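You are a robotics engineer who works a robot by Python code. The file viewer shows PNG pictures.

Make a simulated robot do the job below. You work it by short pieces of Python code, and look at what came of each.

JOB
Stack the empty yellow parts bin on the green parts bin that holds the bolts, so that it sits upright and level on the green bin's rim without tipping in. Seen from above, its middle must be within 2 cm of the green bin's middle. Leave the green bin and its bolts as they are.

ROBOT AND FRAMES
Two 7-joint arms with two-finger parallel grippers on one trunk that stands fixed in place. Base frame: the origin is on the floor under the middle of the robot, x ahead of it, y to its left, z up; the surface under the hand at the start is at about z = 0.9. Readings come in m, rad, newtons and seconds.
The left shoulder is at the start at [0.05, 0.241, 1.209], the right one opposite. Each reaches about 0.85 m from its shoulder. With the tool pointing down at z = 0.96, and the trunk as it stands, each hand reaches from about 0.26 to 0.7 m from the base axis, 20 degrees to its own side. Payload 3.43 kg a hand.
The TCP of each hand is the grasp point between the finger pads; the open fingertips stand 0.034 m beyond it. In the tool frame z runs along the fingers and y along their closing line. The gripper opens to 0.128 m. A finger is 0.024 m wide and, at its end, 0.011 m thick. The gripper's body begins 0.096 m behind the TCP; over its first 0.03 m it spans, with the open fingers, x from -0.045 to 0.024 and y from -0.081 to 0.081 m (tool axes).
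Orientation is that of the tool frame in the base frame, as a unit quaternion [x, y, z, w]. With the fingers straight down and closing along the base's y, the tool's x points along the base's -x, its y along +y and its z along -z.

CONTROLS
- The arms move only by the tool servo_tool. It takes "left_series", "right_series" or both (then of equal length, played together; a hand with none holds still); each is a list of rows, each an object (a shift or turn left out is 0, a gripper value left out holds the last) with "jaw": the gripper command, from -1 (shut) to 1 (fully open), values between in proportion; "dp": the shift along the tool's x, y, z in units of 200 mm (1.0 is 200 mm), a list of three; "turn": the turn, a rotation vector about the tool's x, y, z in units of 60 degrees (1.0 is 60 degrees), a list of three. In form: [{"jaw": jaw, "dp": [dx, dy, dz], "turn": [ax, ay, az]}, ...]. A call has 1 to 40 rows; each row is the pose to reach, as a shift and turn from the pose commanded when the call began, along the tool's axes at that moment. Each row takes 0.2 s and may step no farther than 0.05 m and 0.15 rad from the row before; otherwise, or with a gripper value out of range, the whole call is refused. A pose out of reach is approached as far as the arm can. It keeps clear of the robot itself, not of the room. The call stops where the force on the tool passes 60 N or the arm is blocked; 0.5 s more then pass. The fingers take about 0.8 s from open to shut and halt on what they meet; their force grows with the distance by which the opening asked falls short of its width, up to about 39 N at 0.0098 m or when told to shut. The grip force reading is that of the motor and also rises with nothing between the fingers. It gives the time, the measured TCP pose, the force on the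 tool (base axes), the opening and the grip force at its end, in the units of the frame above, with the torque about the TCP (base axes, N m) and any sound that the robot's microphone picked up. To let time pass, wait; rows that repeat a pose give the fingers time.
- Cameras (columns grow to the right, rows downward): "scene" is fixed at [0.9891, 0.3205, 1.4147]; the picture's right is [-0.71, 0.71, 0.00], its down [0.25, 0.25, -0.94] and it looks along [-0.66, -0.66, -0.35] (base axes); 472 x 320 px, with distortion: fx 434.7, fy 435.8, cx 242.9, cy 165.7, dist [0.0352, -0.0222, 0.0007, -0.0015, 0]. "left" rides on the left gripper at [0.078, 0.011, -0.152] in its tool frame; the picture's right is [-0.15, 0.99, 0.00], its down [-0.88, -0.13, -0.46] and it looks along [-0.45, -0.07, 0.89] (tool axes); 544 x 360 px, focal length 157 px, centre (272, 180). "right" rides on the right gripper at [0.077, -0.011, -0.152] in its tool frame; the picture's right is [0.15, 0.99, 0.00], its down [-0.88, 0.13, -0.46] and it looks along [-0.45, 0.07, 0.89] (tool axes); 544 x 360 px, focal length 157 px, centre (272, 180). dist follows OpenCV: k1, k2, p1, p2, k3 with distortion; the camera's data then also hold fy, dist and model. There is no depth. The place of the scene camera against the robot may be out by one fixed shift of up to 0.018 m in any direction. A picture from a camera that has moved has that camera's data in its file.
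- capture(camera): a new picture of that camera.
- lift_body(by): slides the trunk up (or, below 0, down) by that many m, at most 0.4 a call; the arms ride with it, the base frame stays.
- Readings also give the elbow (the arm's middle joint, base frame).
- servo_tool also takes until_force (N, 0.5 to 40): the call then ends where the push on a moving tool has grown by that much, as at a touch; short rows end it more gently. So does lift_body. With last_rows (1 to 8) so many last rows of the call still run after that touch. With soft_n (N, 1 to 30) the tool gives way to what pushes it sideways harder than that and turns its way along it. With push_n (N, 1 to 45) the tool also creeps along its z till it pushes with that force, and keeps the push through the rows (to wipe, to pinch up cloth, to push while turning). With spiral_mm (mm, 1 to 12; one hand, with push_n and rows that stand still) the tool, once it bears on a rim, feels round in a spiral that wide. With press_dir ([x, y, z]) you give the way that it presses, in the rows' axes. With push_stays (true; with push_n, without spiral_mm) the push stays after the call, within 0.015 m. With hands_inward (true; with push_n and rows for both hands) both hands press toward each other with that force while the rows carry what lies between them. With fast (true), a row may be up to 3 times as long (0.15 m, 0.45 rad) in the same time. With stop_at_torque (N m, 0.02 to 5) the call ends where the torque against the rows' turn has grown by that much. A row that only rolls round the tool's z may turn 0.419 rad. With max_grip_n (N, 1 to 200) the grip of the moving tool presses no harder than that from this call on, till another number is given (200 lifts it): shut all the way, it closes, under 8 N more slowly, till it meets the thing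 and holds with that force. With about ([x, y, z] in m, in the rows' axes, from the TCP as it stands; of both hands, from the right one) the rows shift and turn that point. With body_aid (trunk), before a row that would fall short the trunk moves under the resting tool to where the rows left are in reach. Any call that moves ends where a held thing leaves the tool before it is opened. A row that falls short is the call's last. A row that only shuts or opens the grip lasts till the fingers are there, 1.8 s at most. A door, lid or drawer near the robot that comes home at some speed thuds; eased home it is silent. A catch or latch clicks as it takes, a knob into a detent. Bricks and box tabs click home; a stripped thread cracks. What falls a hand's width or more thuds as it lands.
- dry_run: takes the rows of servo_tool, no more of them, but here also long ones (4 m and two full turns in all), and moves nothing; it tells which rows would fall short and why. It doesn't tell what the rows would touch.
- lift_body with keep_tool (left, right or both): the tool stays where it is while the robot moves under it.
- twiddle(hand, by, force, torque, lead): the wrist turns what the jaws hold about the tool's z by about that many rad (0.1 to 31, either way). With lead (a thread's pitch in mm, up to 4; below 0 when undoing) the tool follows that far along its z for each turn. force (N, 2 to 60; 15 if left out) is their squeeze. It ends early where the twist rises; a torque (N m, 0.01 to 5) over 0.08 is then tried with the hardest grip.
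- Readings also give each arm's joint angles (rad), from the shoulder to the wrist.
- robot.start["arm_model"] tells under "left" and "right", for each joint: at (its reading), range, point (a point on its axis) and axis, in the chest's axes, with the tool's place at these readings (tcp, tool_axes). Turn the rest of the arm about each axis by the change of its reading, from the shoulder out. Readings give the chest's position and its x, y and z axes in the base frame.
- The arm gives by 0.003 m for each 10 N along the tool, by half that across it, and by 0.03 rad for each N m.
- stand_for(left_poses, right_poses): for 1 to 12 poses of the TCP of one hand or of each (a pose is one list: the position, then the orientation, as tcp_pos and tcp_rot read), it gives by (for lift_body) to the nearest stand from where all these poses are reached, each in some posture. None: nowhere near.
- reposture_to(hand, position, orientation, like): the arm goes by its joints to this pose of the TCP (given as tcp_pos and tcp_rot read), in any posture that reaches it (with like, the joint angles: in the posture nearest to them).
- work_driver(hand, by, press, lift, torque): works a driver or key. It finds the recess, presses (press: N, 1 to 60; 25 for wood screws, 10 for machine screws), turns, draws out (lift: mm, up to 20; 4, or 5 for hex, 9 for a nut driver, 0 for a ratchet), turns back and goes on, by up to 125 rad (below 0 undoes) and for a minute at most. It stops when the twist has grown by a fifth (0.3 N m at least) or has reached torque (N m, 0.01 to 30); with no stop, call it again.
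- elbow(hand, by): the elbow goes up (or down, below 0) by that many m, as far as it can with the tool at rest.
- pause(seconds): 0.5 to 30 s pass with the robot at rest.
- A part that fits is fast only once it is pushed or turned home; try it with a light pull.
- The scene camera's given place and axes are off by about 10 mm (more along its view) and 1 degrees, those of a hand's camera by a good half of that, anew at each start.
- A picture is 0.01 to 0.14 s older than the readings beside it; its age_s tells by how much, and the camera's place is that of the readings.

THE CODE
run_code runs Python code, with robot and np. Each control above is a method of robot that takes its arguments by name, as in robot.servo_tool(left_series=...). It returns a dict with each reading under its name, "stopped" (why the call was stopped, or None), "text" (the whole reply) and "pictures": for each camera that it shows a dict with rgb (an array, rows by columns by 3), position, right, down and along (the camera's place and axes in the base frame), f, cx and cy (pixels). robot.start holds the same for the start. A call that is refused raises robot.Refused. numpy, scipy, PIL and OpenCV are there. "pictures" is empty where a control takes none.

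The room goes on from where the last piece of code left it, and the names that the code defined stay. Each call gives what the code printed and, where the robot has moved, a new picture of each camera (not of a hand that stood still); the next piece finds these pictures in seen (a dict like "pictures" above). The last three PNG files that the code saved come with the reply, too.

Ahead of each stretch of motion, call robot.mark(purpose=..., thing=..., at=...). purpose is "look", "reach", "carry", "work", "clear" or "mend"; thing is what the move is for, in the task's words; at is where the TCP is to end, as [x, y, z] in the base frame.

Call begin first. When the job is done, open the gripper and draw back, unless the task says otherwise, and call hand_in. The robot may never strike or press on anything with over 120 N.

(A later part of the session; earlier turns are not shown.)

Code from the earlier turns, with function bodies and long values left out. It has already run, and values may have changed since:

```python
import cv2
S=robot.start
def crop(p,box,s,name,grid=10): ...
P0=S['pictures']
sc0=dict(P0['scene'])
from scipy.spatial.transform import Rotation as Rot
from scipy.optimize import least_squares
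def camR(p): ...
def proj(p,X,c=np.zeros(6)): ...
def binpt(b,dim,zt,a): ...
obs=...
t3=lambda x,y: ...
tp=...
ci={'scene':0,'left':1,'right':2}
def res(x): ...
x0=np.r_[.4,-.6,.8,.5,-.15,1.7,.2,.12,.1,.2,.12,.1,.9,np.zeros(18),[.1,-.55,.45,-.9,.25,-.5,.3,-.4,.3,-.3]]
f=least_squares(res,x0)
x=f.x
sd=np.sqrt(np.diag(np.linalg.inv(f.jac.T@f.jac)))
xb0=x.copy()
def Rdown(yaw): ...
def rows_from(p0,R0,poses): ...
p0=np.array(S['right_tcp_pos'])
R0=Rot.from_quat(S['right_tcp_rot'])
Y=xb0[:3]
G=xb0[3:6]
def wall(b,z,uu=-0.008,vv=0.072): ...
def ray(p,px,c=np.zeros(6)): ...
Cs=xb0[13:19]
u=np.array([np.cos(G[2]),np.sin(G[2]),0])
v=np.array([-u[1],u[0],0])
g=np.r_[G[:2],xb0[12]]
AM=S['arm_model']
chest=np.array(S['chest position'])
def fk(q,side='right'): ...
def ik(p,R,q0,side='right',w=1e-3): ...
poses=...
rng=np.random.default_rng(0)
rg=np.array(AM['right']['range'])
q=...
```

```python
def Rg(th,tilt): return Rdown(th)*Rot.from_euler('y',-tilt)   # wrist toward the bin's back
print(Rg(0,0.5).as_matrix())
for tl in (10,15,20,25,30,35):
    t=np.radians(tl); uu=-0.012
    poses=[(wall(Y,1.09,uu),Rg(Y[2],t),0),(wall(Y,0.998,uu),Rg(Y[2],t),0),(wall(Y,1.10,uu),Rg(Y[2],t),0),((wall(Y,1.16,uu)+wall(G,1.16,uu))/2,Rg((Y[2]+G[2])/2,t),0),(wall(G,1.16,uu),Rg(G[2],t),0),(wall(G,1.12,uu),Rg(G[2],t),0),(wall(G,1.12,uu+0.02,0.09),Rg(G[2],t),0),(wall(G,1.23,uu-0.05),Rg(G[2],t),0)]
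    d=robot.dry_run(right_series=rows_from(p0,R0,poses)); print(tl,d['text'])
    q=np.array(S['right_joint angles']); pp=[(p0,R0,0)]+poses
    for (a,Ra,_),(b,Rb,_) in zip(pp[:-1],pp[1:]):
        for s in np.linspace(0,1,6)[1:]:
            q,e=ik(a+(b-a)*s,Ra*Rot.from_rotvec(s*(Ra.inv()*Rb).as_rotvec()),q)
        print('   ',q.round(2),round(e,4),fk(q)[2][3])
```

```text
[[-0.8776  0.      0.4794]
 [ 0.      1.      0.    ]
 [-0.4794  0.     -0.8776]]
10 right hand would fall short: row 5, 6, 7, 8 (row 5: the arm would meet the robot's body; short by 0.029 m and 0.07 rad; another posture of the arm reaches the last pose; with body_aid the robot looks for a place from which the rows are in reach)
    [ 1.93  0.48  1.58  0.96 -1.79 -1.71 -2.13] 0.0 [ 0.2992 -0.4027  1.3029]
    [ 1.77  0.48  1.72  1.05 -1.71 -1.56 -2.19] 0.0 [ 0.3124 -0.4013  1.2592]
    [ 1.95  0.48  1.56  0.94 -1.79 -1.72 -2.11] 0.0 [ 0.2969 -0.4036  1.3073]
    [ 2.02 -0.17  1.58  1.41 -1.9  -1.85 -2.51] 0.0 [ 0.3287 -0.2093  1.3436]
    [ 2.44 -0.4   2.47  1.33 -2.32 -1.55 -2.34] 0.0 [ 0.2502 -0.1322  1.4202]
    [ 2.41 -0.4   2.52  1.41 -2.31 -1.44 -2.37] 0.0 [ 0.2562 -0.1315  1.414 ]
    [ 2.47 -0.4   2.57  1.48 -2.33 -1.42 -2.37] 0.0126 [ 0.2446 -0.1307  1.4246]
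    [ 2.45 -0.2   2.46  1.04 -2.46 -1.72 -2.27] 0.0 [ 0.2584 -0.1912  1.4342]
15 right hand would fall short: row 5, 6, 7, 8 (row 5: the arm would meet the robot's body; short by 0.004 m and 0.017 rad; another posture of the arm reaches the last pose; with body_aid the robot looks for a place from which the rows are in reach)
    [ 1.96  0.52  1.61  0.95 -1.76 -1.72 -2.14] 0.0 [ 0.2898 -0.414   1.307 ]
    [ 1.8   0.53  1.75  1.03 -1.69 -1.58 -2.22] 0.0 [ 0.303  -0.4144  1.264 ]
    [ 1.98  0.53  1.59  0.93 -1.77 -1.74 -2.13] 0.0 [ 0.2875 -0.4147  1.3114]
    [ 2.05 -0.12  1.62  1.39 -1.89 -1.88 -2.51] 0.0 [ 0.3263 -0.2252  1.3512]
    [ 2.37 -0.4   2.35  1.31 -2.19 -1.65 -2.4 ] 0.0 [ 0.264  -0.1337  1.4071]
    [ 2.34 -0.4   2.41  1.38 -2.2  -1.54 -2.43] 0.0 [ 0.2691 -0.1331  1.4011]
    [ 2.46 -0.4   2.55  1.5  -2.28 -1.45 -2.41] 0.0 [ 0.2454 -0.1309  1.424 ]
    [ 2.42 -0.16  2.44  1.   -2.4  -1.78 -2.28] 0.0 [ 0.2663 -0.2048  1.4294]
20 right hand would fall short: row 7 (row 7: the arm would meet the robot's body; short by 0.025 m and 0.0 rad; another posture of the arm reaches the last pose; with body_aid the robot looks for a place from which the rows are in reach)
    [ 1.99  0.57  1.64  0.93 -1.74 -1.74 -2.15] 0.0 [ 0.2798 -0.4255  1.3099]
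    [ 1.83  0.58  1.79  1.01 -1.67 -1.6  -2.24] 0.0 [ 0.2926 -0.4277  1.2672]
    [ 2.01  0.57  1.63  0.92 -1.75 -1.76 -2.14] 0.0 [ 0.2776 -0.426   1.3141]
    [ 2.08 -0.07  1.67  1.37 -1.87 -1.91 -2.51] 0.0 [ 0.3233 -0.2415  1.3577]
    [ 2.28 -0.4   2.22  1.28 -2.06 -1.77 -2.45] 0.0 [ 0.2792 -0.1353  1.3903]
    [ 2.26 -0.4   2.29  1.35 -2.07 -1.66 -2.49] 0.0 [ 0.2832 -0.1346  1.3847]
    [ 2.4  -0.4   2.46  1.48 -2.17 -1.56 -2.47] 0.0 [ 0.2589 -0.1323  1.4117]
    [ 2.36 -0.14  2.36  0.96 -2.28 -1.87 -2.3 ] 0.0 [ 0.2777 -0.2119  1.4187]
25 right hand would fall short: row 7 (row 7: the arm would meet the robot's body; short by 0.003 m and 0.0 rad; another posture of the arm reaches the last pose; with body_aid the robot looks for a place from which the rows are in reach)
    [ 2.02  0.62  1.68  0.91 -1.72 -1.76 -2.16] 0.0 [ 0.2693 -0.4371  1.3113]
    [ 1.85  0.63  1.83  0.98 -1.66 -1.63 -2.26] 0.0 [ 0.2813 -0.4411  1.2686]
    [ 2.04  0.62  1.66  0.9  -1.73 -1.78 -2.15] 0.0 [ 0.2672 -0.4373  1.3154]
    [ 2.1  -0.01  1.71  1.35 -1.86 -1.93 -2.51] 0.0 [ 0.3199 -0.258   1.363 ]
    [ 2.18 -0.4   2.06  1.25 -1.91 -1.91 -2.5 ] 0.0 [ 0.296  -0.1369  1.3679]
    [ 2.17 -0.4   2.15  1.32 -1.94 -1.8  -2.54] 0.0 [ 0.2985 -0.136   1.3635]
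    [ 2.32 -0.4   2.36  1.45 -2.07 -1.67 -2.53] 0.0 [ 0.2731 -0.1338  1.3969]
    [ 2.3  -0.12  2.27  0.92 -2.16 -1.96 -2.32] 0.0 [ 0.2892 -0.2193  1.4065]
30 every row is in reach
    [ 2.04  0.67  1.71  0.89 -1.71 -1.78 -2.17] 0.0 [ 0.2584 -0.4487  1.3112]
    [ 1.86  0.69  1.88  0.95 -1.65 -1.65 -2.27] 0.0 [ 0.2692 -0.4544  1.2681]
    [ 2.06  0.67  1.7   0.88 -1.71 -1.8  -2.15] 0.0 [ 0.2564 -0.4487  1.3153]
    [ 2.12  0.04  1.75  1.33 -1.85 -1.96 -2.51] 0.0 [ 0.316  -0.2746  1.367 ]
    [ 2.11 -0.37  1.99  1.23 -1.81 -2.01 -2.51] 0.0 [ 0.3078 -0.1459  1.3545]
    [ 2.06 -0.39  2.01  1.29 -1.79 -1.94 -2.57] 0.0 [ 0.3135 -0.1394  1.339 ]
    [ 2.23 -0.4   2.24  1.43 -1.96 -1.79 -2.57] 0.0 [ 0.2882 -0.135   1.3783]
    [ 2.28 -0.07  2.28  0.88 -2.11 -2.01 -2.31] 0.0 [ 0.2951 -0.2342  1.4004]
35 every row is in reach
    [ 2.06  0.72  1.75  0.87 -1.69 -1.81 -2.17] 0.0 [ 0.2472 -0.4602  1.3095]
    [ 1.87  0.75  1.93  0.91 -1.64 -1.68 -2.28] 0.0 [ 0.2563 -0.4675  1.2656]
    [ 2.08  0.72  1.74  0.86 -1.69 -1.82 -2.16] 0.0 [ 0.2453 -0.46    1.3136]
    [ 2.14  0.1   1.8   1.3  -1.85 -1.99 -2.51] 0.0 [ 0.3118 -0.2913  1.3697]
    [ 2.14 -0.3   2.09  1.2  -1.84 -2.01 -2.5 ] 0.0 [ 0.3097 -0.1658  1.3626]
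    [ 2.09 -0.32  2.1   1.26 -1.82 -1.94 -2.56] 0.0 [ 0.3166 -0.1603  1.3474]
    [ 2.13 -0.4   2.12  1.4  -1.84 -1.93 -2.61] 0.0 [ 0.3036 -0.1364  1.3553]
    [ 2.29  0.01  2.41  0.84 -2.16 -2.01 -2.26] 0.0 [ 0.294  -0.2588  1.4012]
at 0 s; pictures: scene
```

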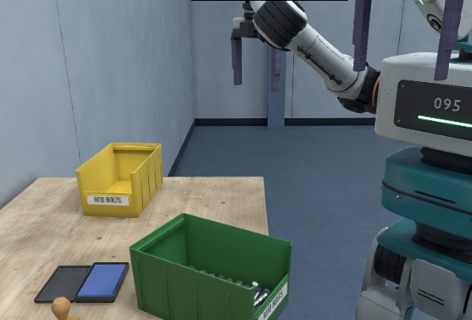

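```python
TILT=np.radians(33)
def slerp(Ra,Rb,s): return Ra*Rot.from_rotvec(s*(Ra.inv()*Rb).as_rotvec())
def ease(n): return (1-np.cos(np.pi*np.arange(1,n+1)/n))/2
cur={'p':p0.copy(),'R':R0}
def run(poses,**kw):
    r=robot.servo_tool(right_series=rows_from(cur['p'],cur['R'],poses),**kw)
    cur['m']=np.array(r['right_tcp_pos']); cur['Rm']=Rot.from_quat(r['right_tcp_rot'])
    if r['stopped'] is None: cur['p']=np.array(poses[-1][0]); cur['R']=poses[-1][1]
    else: cur['p']=cur['m'].copy(); cur['R']=cur['Rm']
    print(r['text']); print('err',cur['m']-poses[-1][0],(cur['Rm']*poses[-1][1].inv()).as_rotvec())
    return r
Rgr=Rg(Y[2],TILT); pg=wall(Y,1.0,-0.013); pre=pg-Rgr.apply([0,0,0.095])
poses=[(p0+(pre-p0)*s,slerp(R0,Rgr,s),1-1.05*s) for s in ease(12)]
print(robot.dry_run(right_series=rows_from(p0,R0,poses))['text'])
robot.mark(purpose='reach',thing='yellow parts bin',at=pg.tolist())
r1=run(poses)
```

```text
every row is in reach
time_s: 2.9
left_tcp_pos: [0.3037, -0.0276, 1.3275]
left_tcp_rot: [0.0, 1.0, -0.001, 0.0]
left_ft_force: [0.2, 0.7, 0.8]
left_moment: [0.03, 0.0, -0.02]
left_opening: 0.128
left_finger_force: 0.1
left_joint angles: [2.349, 0.058, -1.323, 1.285, -0.838, 1.984, -1.649]
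left_elbow: [0.2677, 0.2409, 1.4299]
right_tcp_pos: [0.3448, -0.7057, 1.0812]
right_tcp_rot: [-0.324, 0.903, 0.096, 0.267]
right_ft_force: [0.9, -0.9, -0.2]
right_moment: [-0.01, -0.02, -0.03]
right_opening: 0.062
right_finger_force: 0.1
right_joint angles: [2.128, 0.862, 1.784, 0.728, -1.824, -1.782, -2.173]
right_elbow: [0.2107, -0.487, 1.3039]
right joints allow a turn about the tool's z of: [5.061, -0.873]
trunk travel left (down, up): [-0.38, 0.021]
chest position: [0.0009, -0.0005, 1.2082]
chest axes: [[1.0, 0.0, -0.0001], [0.0, 1.0, -0.0001], [0.0001, 0.0001, 1.0]]
err [-0.0005 -0.0006  0.0015] [-0.0003  0.0009 -0.0012]
at 3 s; pictures: scene, right
```

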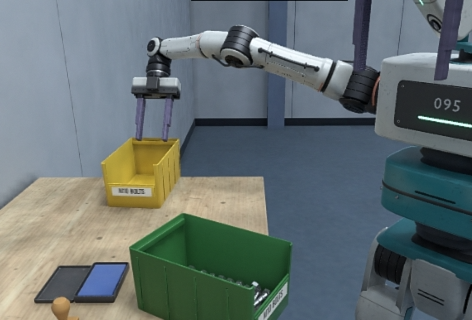

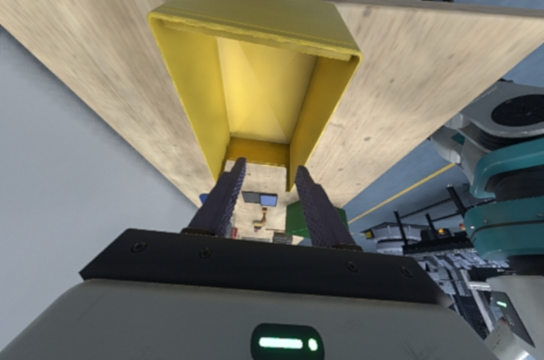

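```python
def cap(c,n=4):
    ps=[robot.capture(camera=c)['pictures'][c] for i in range(n)]
    p=dict(ps[-1]); p['rgb']=np.mean([q['rgb'].astype(float) for q in ps],0).round().astype(np.uint8); return p
P1={c:cap(c) for c in ('scene','left','right')}
print(np.abs(P1['scene']['rgb'].astype(float)-seen['scene']['rgb'])[130:215,95:185].mean())
crop(P1['scene'],(90,110,200,215),10,'a.png')
crop(P1['right'],(130,0,380,250),5,'b.png')
crop(P1['left'],(60,120,310,260),6,'c.png')
```

```text
0.6498474945533769
at 3 s; pictures: a.png, b.png, c.png
```

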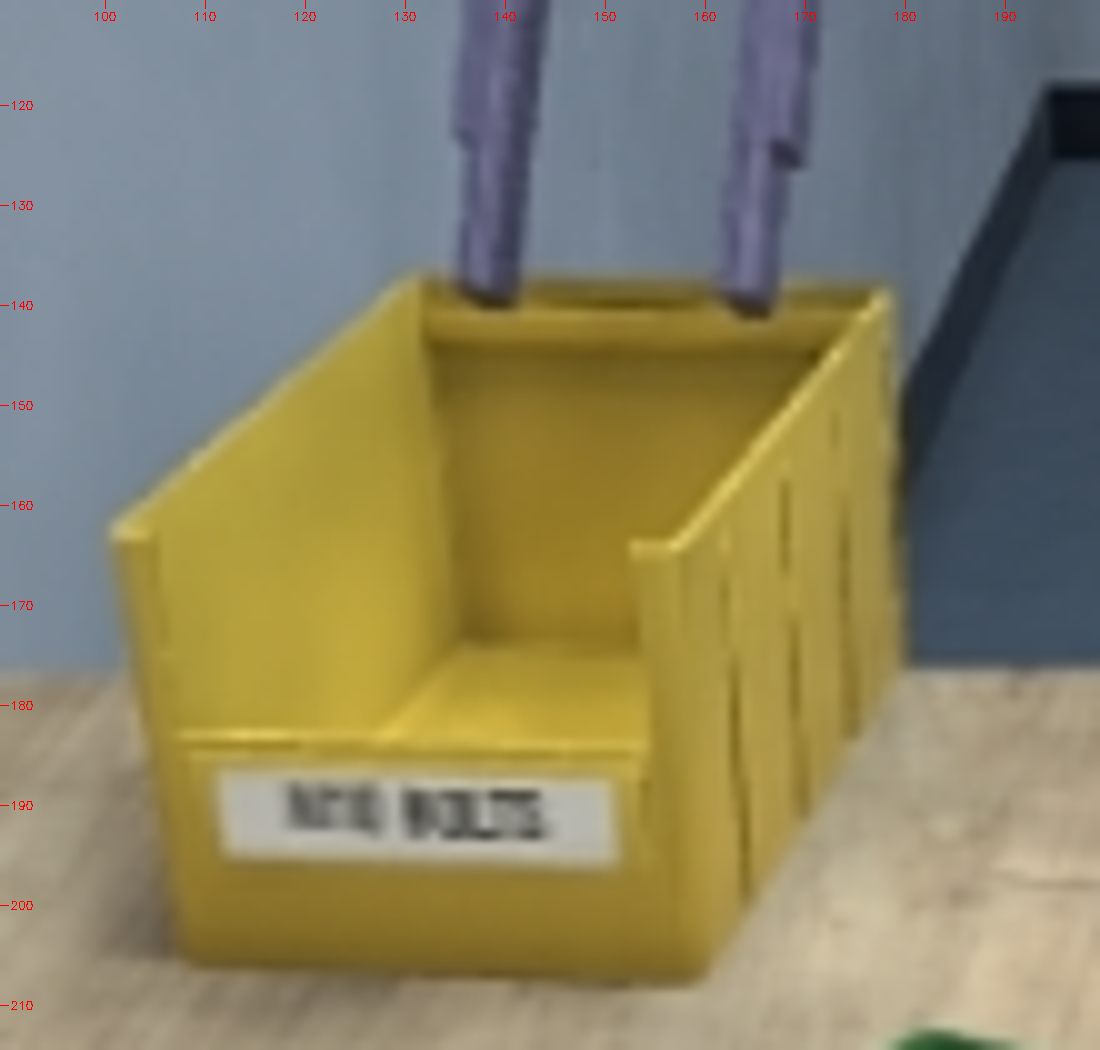

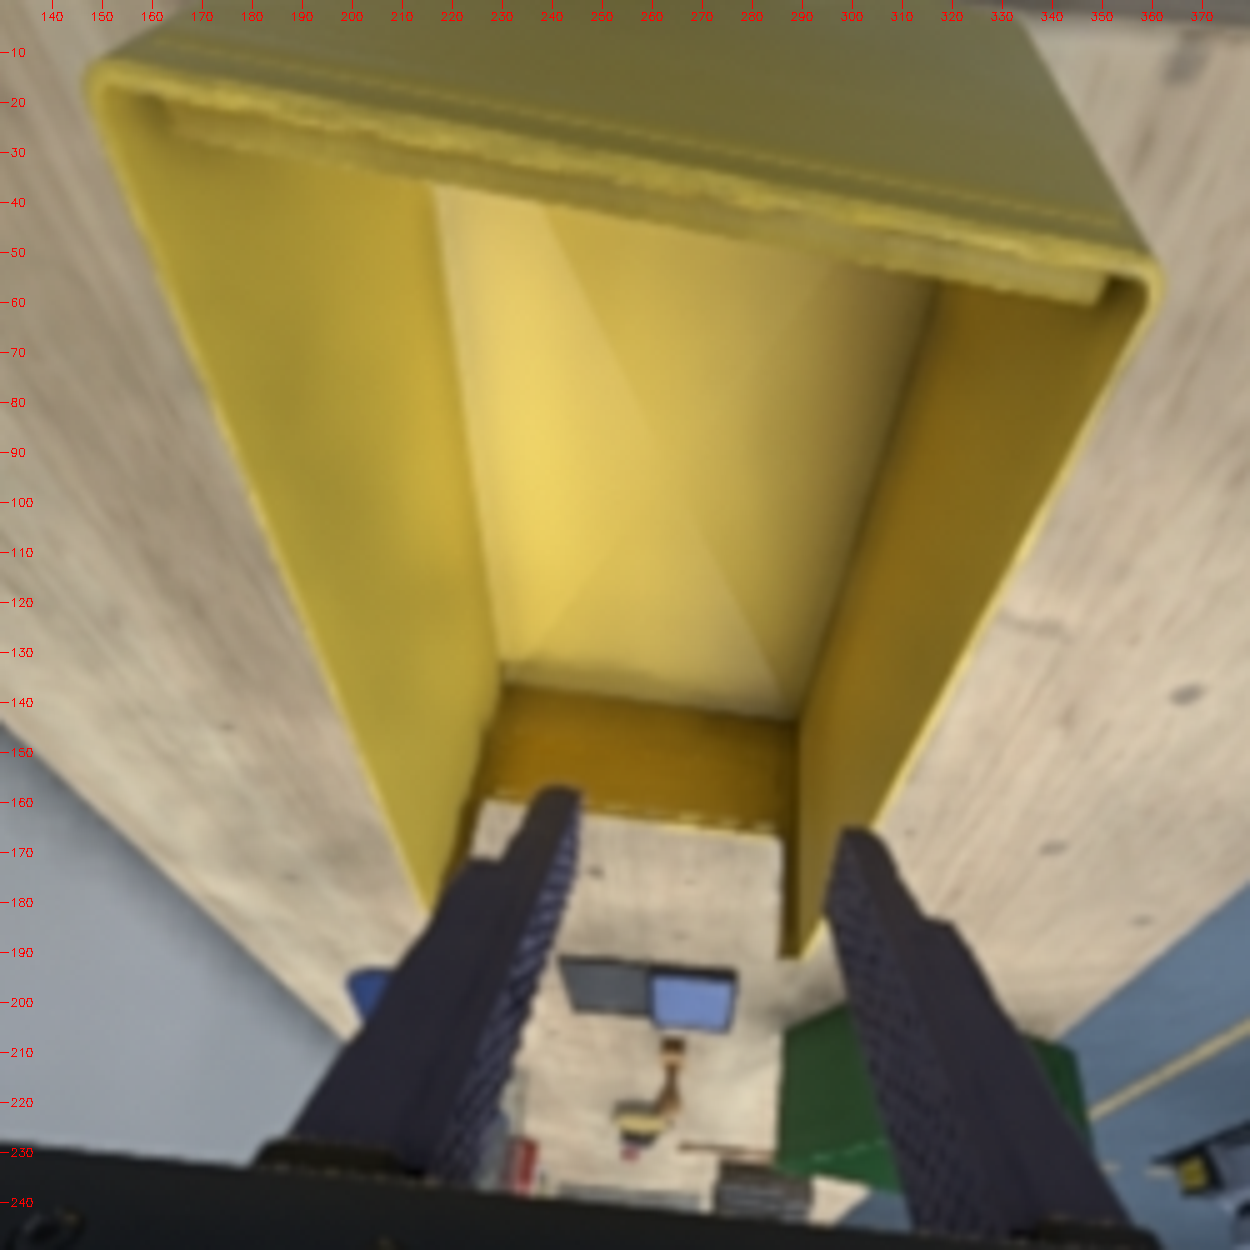

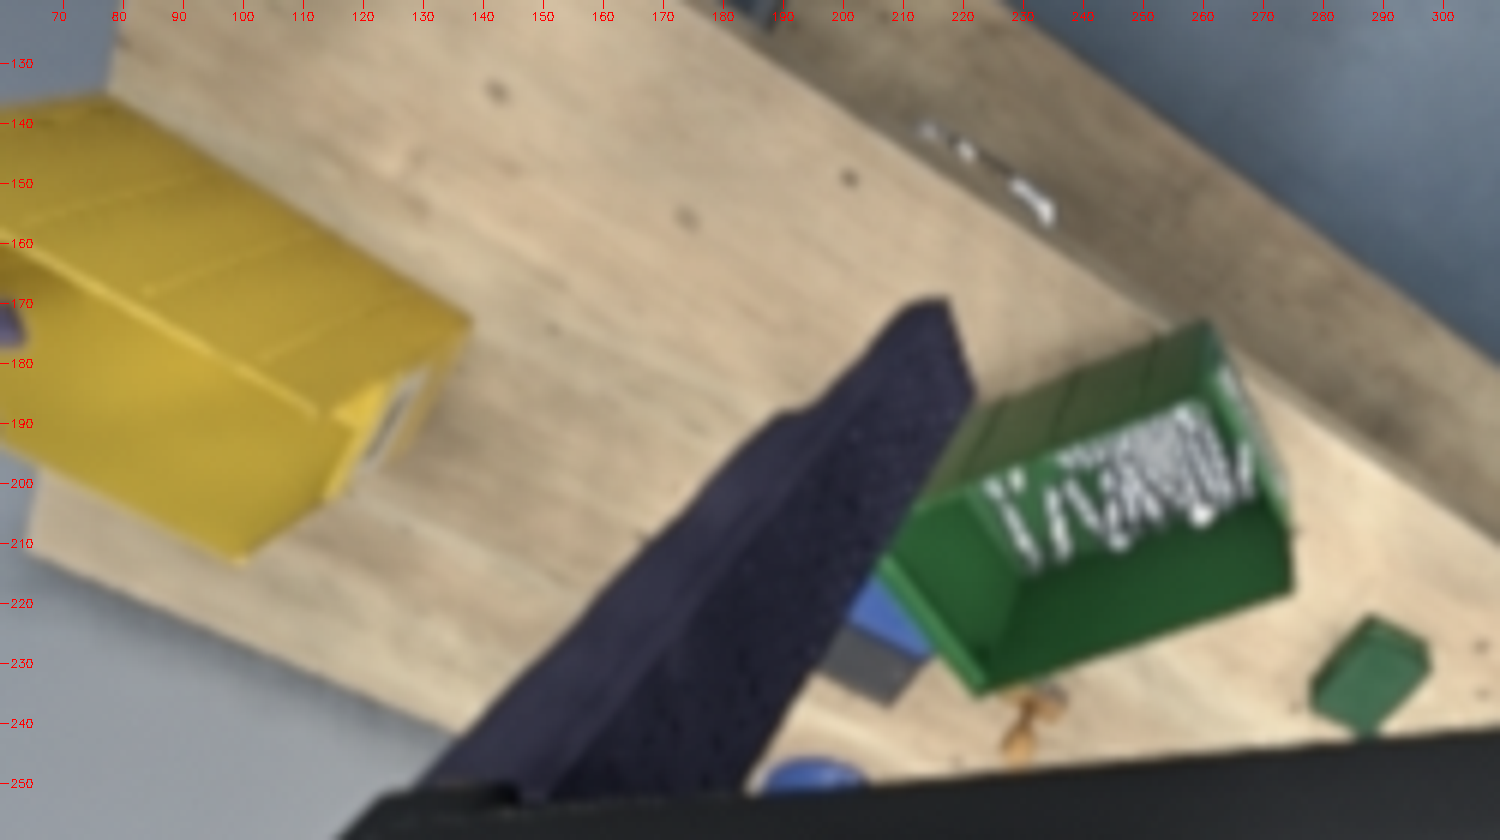

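```python
IM={'s0':(sc0,0),'l0':(P0['left'],1),'r0':(P0['right'],2),'s1':(P1['scene'],0),'l1':(P1['left'],1),'r1':(P1['right'],2)}
OB=[(c[0]+'0',{'Y':'Y0','G':'G'}[b],a,px) for c,b,a,px in obs]
OB+=[('s1','Y1',(1,-1,1),(100.5,162.7)),('s1','Y1',(1,1,1),(157.5,164.7)),('s1','Y1',(-1,1,1),(178.8,138.2)),('s1','Y1',(-1,-1,1),(130.7,136.9)),('s1','Y1',(1,-1,0),(108,206)),('s1','Y1',(1,1,0),(160,208)),
('r1','Y1',(-1,-1,1),(144,12.5)),('r1','Y1',(-1,1,1),(365,52.5)),('r1','Y1',(1,1,1),(290.1,191.5)),
('l1','Y1',(1,1,0),(138.5,172.8)),('l1','Y1',(-1,1,0),(77.5,134.8)),('l1','Y1',(1,-1,1),(99.5,214))]
TP=[{k[0]+'0':v for k,v in o.items()} for o in tp]
TP[2]['r1']=(366.9,138.3);TP[3]['r1']=(340.1,169.1);TP[4]['r1']=(357.9,183.5)
def tip(r,side,s): return np.array(r[side+'_tcp_pos'])+Rot.from_quat(r[side+'_tcp_rot']).apply([0,s*(r[side+'_opening']/2+0.0055),0.034])
KP=[('s0',tip(S,'right',-1),t3(714,253)),('s0',tip(S,'right',1),t3(825,273)),('s0',tip(S,'left',-1),t3(1078,211)),('s0',tip(S,'left',1),t3(1322,238)),('s1',tip(r1,'right',-1),(138.5,139.3)),('s1',tip(r1,'right',1),(164.3,140.3))]
def tipc(r,side,s): return np.array(r[side+'_tcp_pos'])+Rot.from_quat(r[side+'_tcp_rot']).apply([0.012,s*(r[side+'_opening']/2+0.0055),0.034])
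for k,rr,side in (('r0',S,'right'),('l0',S,'left'),('r1',r1,'right')):
    print(k,[proj(IM[k][0],tipc(rr,side,s)) for s in (-1,1)])
print(t3(641,461),t3(984,508),t3(645,511),t3(987,465),(560/5+129.5,786/5-.5),(858/5+129.5,827/5-.5))
def unpack(x): return {'Y0':x[0:3],'G':x[3:6],'Y1':x[6:9]},x[9:12],x[12],x[13:31].reshape(3,6),x[31:41].reshape(-1,2)
def res2(x,wp=1.0):
    B,dim,zt,C,T=unpack(x); r=[]
    for c,b,a,px in OB: r+=list((proj(IM[c][0],binpt(B[b],dim,zt,a),C[IM[c][1]])[0]-px)/wp)
    for t,o in zip(T,TP):
        for c,px in o.items(): r+=list((proj(IM[c][0],[t[0],t[1],zt],C[IM[c][1]])[0]-px)/0.5)
    for c,X,px in KP: r+=list((proj(IM[c][0],X,C[IM[c][1]])[0]-px)/0.8)
    r+=list(C[0]/[.012,.012,.015,.017,.017,.017])+list(C[1]/([.004]*3+[.008]*3))+list(C[2]/([.004]*3+[.008]*3))
    return np.array(r)
x0=xb0.copy(); x0[6:9]=[.36,-.72,.69]
f=least_squares(res2,x0); x=f.x; sd=np.sqrt(np.diag(np.linalg.inv(f.jac.T@f.jac)))
print(x[:13],sd[:13],x[13:31].reshape(3,6),f.fun.round(1),sep='\n'); print(np.degrees(x[[2,5,8]])); xb1=x.copy()
```

```text
r0 [array([[215.5952, 151.749 ]]), array([[326.2575, 167.2996]])]
l0 [array([[217.247 , 169.3538]]), array([[327.5825, 153.9529]])]
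r1 [array([[243.0702, 155.7694]]), array([[300.6345, 163.873 ]])]
(213.16666666666666, 153.16666666666666) (327.5, 168.83333333333334) (214.5, 169.83333333333334) (328.5, 154.5) (241.5, 156.7) (301.1, 164.9)
[ 0.442  -0.7127  0.6938  0.5758 -0.1888  1.8357  0.3699 -0.7177  0.7004  0.2301  0.1466  0.1247  0.8981]
[0.0018 0.0029 0.009  0.0023 0.0017 0.0073 0.0016 0.0025 0.0054 0.0013 0.0012 0.001  0.0017]
[[-0.0088  0.0082  0.013   0.0002 -0.0057  0.0034]
 [ 0.0017  0.002  -0.0004 -0.0012  0.0014 -0.0036]
 [-0.0029 -0.0069  0.0042 -0.0113  0.0108 -0.0008]]
[ 0.3 -0.7 -0.9 -0.9 -1.   0.3  0.2  0.3 -1.3  0.5  0.6  0.4  0.5  0.1  0.7  0.5  1.   0.  -0.7  0.3 -0.9 -0.9 -2.1  1.1  1.8 -0.5  0.2 -0.2  0.3
  0.1  0.3 -1.1  1.2 -0.4 -0.9 -0.  -0.1  0.2 -0.3 -1.2  1.4 -0.9 -1.  -0.8  1.4 -0.4  0.5 -0.9 -0.2 -0.3  0.8 -0.1 -0.6  0.3  1.4  0.1  0.5 -1.
 -1.7  0.6  0.2 -0.3  1.5 -0.2 -0.8 -0.6  0.1 -0.4  0.4 -0.  -0.4 -0.7 -0.3  0.6  0.3  0.1 -0.4  0.9  0.4 -0.1 -0.1  0.9  0.6 -0.1 -0.1  0.2  0.1
  0.9  0.7 -0.4  0.1  0.5 -0.3  0.2  0.4  0.1 -0.5  0.6 -0.3  0.4  0.7  0.4 -0.2  0.2 -0.8  0.1 -0.7 -0.3 -0.7  0.7  0.9  0.  -0.3  0.2  0.4  0.5
 -0.1 -0.2  0.2 -0.4 -0.7 -1.7  1.1 -1.4  1.4 -0.1]
[ 39.7516 105.1791  40.1316]
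at 3 s; pictures: none, as the robot has not moved
```

```python
from scipy.ndimage import map_coordinates
RC=0.006
def pose6(b,zt): return (np.array([b[0],b[1],zt]),Rot.from_euler('z',b[2]))
def campos(p,c): return np.array(p['position'])+camR(p)@c[:3]
def edge3(e,T,dim,p,c,ts):
    t,R=T; L,W,H=dim; k=e[0]; ts=np.asarray(ts); o=np.ones_like(ts)
    if k=='u': X=np.stack([ts*L/2,e[1]*W/2*o,e[2]*H*o],1)
    elif k=='v': X=np.stack([e[1]*L/2*o,ts*W/2,e[2]*H*o],1)
    else:
        a=np.array([e[1]*(L/2-RC),e[2]*(W/2-RC)]); d=a-R.inv().apply(campos(p,c)-t)[:2]; n=np.array([-d[1],d[0]])/np.linalg.norm(d)
        if n@a<0: n=-n
        a=a+RC*n; X=np.stack([a[0]*o,a[1]*o,ts*H],1)
    return R.apply(X)+t
def findedge(p,c,e,T,dim,t0,t1,n=14,w=3.5):
    ts=np.linspace(t0,t1,n); a=proj(p,edge3(e,T,dim,p,c,ts),c); b=proj(p,edge3(e,T,dim,p,c,ts+1e-3),c)
    d=b-a; d/=np.linalg.norm(d,axis=1)[:,None]; nn=np.stack([-d[:,1],d[:,0]],1); out=[]
    im=p['rgb'].astype(float); ss=np.linspace(-w,w,29)
    for t,A,N in zip(ts,a,nn):
        A0=A.copy(); ok=True
        for it in range(2):
            q=A+ss[:,None]*N
            if q.min()<0 or q[:,0].max()>im.shape[1]-1 or q[:,1].max()>im.shape[0]-1: ok=False;break
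            pr=np.stack([map_coordinates(im[...,ch],[q[:,1],q[:,0]],order=1) for ch in range(3)],1)
            c0=pr[:4].mean(0);c1=pr[-4:].mean(0); dd=c1-c0
            if np.linalg.norm(dd)<15: ok=False;break
            fr=(pr-c0)@dd/(dd@dd)-.5; i=np.where((fr[:-1]<0)&(fr[1:]>=0))[0]
            if len(i)==0: ok=False;break
            i=i[np.argmin(abs(i-14))]; A=A+N*(ss[i]+(ss[1]-ss[0])*(-fr[i])/(fr[i+1]-fr[i]))
        if ok: out.append((t,A,N))
    return (np.array([o[0] for o in out]),np.array([o[1] for o in out]),np.array([o[2] for o in out]))
def eres(p,c,e,T,dim,m):
    if len(m[0])==0: return np.zeros(0)
    return ((proj(p,edge3(e,T,dim,p,c,m[0]),c)-m[1])*m[2]).sum(1)
EL=[]
for im,b in (('s0','Y0'),('s1','Y1')):
    EL+=[(im,b,('u',-1,1),-.85,.85),(im,b,('v',1,0),-.8,.8),(im,b,('u',1,0),-.8,.85),(im,b,('z',1,-1),.1,.9),(im,b,('z',-1,1),.1,.9)]
EL+=[('s0','Y0',('v',-1,1),-.8,.8),('s1','Y1',('v',-1,1),-.4,.15),('r1','Y1',('u',-1,1),-.9,.8),('r1','Y1',('u',1,1),-.9,.25),('r1','Y1',('z',-1,1),.45,.92),
('l1','Y1',('u',1,0),-.85,.85),('l1','Y1',('u',-1,1),0.1,.9),('l1','Y1',('z',-1,1),.1,.9),('l0','Y0',('u',1,0),-.85,.85),('l0','Y0',('u',-1,1),0,.9),
('s0','G',('u',1,1),-.9,.9),('s0','G',('v',-1,1),-.85,.85),('s0','G',('z',-1,-1),.1,.9),('s0','G',('z',1,1),.6,.92),('s0','G',('u',-1,0),-.92,-.62),('s0','G',('v',1,0),.5,.9),
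('l0','G',('u',-1,1),-.85,.85),('l0','G',('v',-1,1),-.85,.2),('l0','G',('u',1,0),-.4,.8),('r0','G',('u',1,0),-.85,0.2),('r0','Y0',('u',1,0),-.6,.85)]
def measure(x):
    B,dim,zt,C,T=unpack(x)
    return [findedge(IM[im][0],C[IM[im][1]],e,pose6(B[b],zt),dim,t0,t1) for im,b,e,t0,t1 in EL]
KP2=[('r0',tipc(S,'right',-1),t3(641,461)),('r0',tipc(S,'right',1),t3(984,508)),('l0',tipc(S,'left',-1),t3(645,511)),('l0',tipc(S,'left',1),t3(987,465)),('r1',tipc(r1,'right',-1),(241.5,156.7)),('r1',tipc(r1,'right',1),(301.1,164.9))]
def res3(x):
    B,dim,zt,C,T=unpack(x); r=[res2(x,2.0)]
    for c,X,px in KP2: r.append((proj(IM[c][0],X,C[IM[c][1]])[0]-px)/1.0)
    for (im,b,e,_,_),m in zip(EL,M): r.append(eres(IM[im][0],C[IM[im][1]],e,pose6(B[b],zt),dim,m)/0.7)
    return np.concatenate(r)
x=xb1.copy()
for it in range(2):
    M=measure(x); f=least_squares(res3,x,loss='soft_l1'); x=f.x
sd=np.sqrt(np.diag(np.linalg.inv(f.jac.T@f.jac)))
print(x[:13],sd[:13],x[13:31].reshape(3,6),sep='\n'); print(np.degrees(x[[2,5,8]])); xb2=x.copy()
B,dim,zt,C,T=unpack(x)
for (im,b,e,_,_),m in zip(EL,M):
    r=eres(IM[im][0],C[IM[im][1]],e,pose6(B[b],zt),dim,m); print(im,b,e,len(r),r.mean().round(2),r.std().round(2))
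```

```text
[ 0.442  -0.7091  0.6812  0.5761 -0.1908  1.8392  0.3721 -0.7143  0.6957  0.2328  0.1464  0.1226  0.9004]
[0.0013 0.0015 0.0055 0.0015 0.0011 0.0058 0.001  0.0009 0.0039 0.0008 0.0006 0.0005 0.001 ]
[[-0.0135  0.0074  0.0121 -0.0008 -0.0002  0.0052]
 [-0.0004 -0.0016  0.0025 -0.0052  0.0028 -0.0078]
 [-0.0022 -0.0044  0.007  -0.0097  0.0124  0.0037]]
[ 39.031  105.3761  39.858 ]
s0 Y0 ('u', -1, 1) 14 -0.25 0.06
s0 Y0 ('v', 1, 0) 14 -0.62 0.64
s0 Y0 ('u', 1, 0) 14 0.01 0.33
s0 Y0 ('z', 1, -1) 14 -0.22 0.52
s0 Y0 ('z', -1, 1) 14 -0.2 0.27
s1 Y1 ('u', -1, 1) 14 -0.21 0.21
s1 Y1 ('v', 1, 0) 14 -0.57 0.49
s1 Y1 ('u', 1, 0) 14 -0.4 0.21
s1 Y1 ('z', 1, -1) 14 0.09 0.39
s1 Y1 ('z', -1, 1) 14 -0.4 0.73
s0 Y0 ('v', -1, 1) 14 0.11 0.11
s1 Y1 ('v', -1, 1) 14 -0.04 0.02
r1 Y1 ('u', -1, 1) 14 0.06 0.37
r1 Y1 ('u', 1, 1) 13 0.03 0.12
r1 Y1 ('z', -1, 1) 14 0.08 0.96
l1 Y1 ('u', 1, 0) 14 -0.17 0.11
l1 Y1 ('u', -1, 1) 14 0.22 0.14
l1 Y1 ('z', -1, 1) 14 -0.17 0.44
l0 Y0 ('u', 1, 0) 14 -0.31 0.11
l0 Y0 ('u', -1, 1) 14 -0.16 0.68
s0 G ('u', 1, 1) 14 -0.06 0.22
s0 G ('v', -1, 1) 14 -0.12 0.08
s0 G ('z', -1, -1) 14 0.01 0.71
s0 G ('z', 1, 1) 14 -0.31 0.3
s0 G ('u', -1, 0) 14 0.07 0.1
s0 G ('v', 1, 0) 14 0.5 0.05
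l0 G ('u', -1, 1) 14 0.08 0.12
l0 G ('v', -1, 1) 14 -0.19 0.12
l0 G ('u', 1, 0) 14 -0.31 0.23
r0 G ('u', 1, 0) 14 -0.1 0.08
r0 Y0 ('u', 1, 0) 13 -0.02 0.15
at 3 s; pictures: none, as the robot has not moved
```

```python
Y1=B['Y1'].copy(); G=B['G'].copy()
Rgr=Rg(Y1[2],TILT); pg=wall(Y1,1.0,-0.013,0.0715)
a=cur['p'].copy(); Ra=cur['R']; ctl=np.r_[pg[:2],a[2]]
poses=[((1-s)**2*a+2*s*(1-s)*ctl+s*s*pg,slerp(Ra,Rgr,s),-0.05-0.4*max(0,(s-.5)*2)) for s in ease(8)]
print(robot.dry_run(right_series=rows_from(a,Ra,poses))['text'])
robot.mark(purpose='reach',thing='yellow parts bin',at=pg.tolist())
r2=run(poses)
P2={c:cap(c) for c in ('scene','left','right')}
crop(P2['scene'],(90,110,200,215),8,'a.png')
crop(P2['right'],(0,0,400,260),3,'b.png',20)
```

```text
every row is in reach
time_s: 5.0
left_tcp_pos: [0.3036, -0.0278, 1.3275]
left_tcp_rot: [0.0, 1.0, -0.001, 0.0]
left_ft_force: [-0.1, 0.3, -0.2]
left_moment: [0.02, 0.03, -0.02]
left_opening: 0.128
left_finger_force: 0.0
left_joint angles: [2.347, 0.059, -1.323, 1.29, -0.838, 1.983, -1.648]
left_elbow: [0.2677, 0.2409, 1.4299]
right_tcp_pos: [0.3172, -0.6662, 0.9999]
right_tcp_rot: [-0.326, 0.901, 0.096, 0.268]
right_ft_force: [-0.2, 0.0, -0.6]
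right_moment: [-0.02, 0.0, 0.01]
right_opening: 0.0369
right_finger_force: 0.0
right_joint angles: [2.051, 0.756, 1.883, 1.145, -1.822, -1.623, -2.471]
right_elbow: [0.2407, -0.4666, 1.3019]
right joints allow a turn about the tool's z of: [5.411, -0.524]
trunk travel left (down, up): [-0.38, 0.021]
chest position: [0.0008, -0.0007, 1.2092]
chest axes: [[1.0, 0.0, 0.0], [0.0, 1.0, 0.0001], [0.0, -0.0001, 1.0]]
err [ 0.001   0.0015 -0.0001] [-0.0003 -0.0024 -0.0018]
at 5 s; pictures: scene, right, a.png, b.png
```

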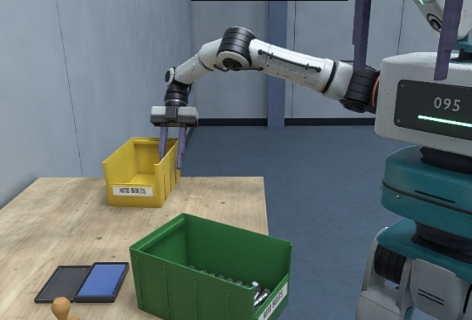

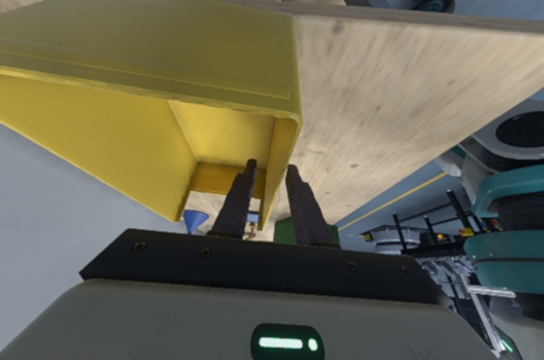

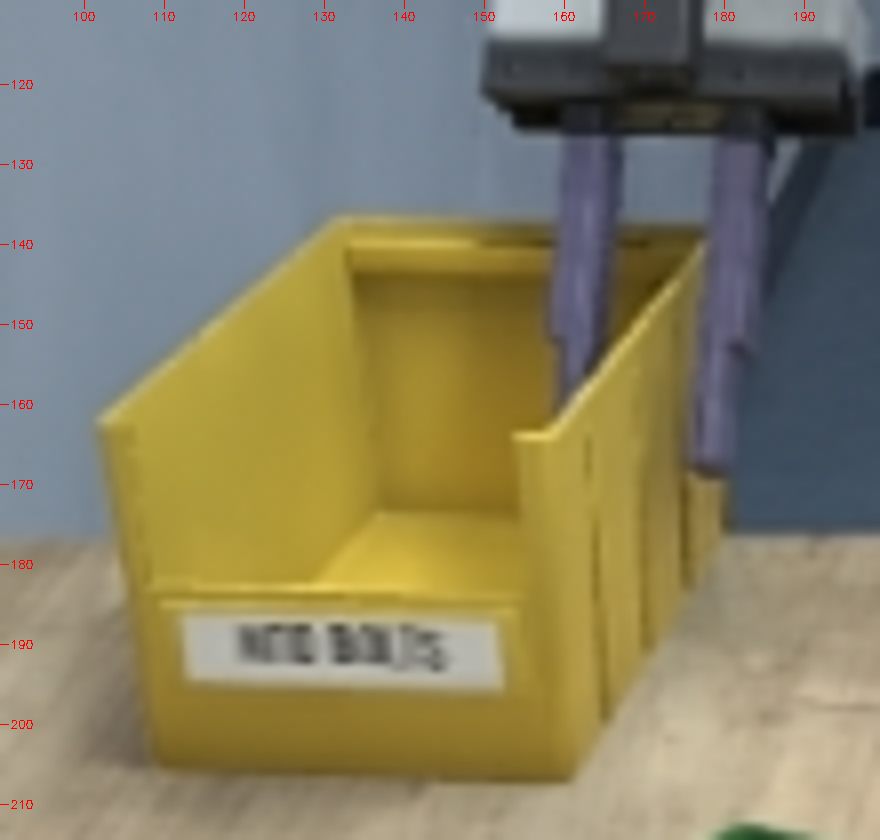

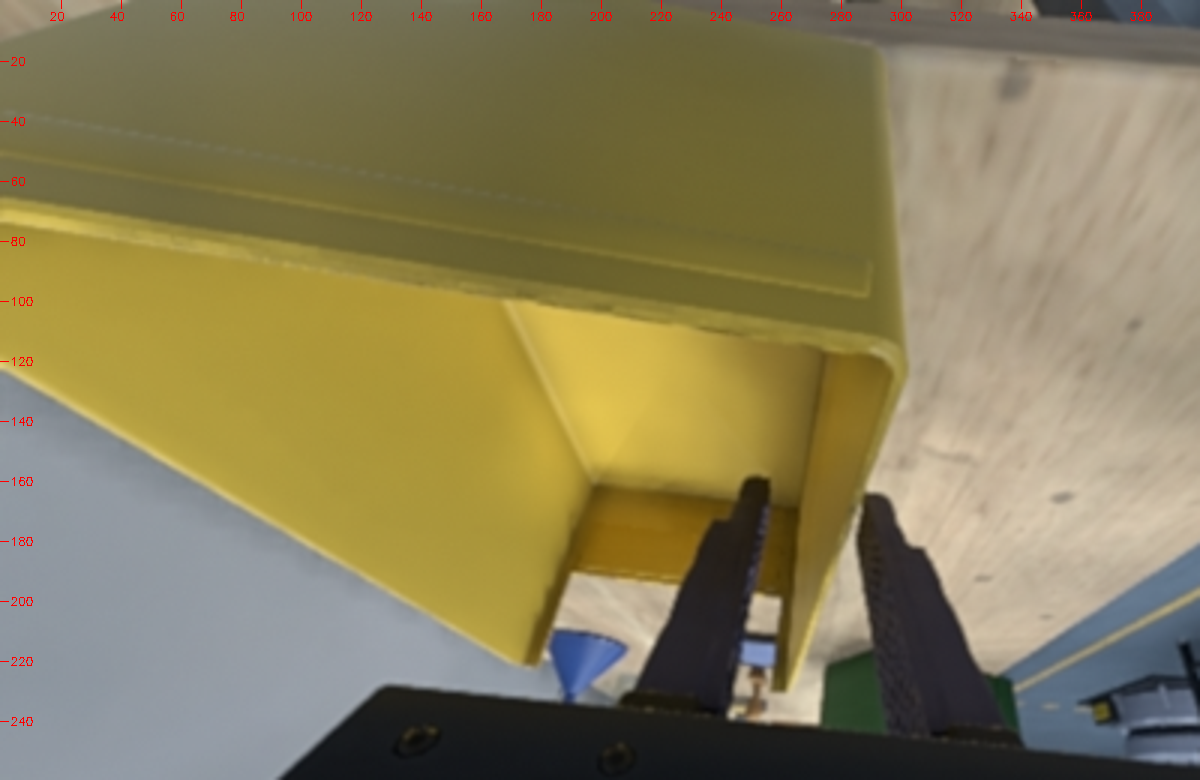

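```python
r3=run([(cur['p'],cur['R'],-1)])
P3={c:cap(c) for c in ('scene','left','right')}
crop(P3['scene'],(90,110,200,215),8,'a.png')
crop(P3['right'],(0,0,400,260),3,'b.png',20)
crop(P3['left'],(0,100,200,240),6,'c.png',20)
```

```text
time_s: 5.8
left_tcp_pos: [0.3036, -0.0274, 1.3275]
left_tcp_rot: [0.0, 1.0, -0.001, 0.0]
left_ft_force: [0.5, 0.2, -0.2]
left_mean force: [0.27, 0.2, 0.16]
left_moment: [-0.03, 0.01, -0.02]
left_opening: 0.128
left_finger_force: 0.0
left_joint angles: [2.347, 0.059, -1.323, 1.29, -0.838, 1.983, -1.648]
left_elbow: [0.2677, 0.2409, 1.4299]
right_tcp_pos: [0.3172, -0.6664, 1.0005]
right_tcp_rot: [-0.327, 0.901, 0.09, 0.27]
right_ft_force: [0.3, 0.8, 1.2]
right_mean force: [0.07, -0.12, 0.65]
right_moment: [-0.37, -0.28, 0.08]
right_opening: 0.0029
right_finger_force: 38.7
right_joint angles: [2.056, 0.75, 1.88, 1.157, -1.815, -1.616, -2.487]
right_elbow: [0.2416, -0.4671, 1.3053]
right joints allow a turn about the tool's z of: [5.411, -0.524]
trunk travel left (down, up): [-0.38, 0.021]
chest position: [0.0008, -0.0003, 1.2092]
chest axes: [[1.0, 0.0, 0.0], [0.0, 1.0, -0.0003], [0.0, 0.0003, 1.0]]
err [0.001  0.0013 0.0005] [-0.0103 -0.0101 -0.0036]
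at 6 s; pictures: scene, right, a.png, b.png, c.png
```

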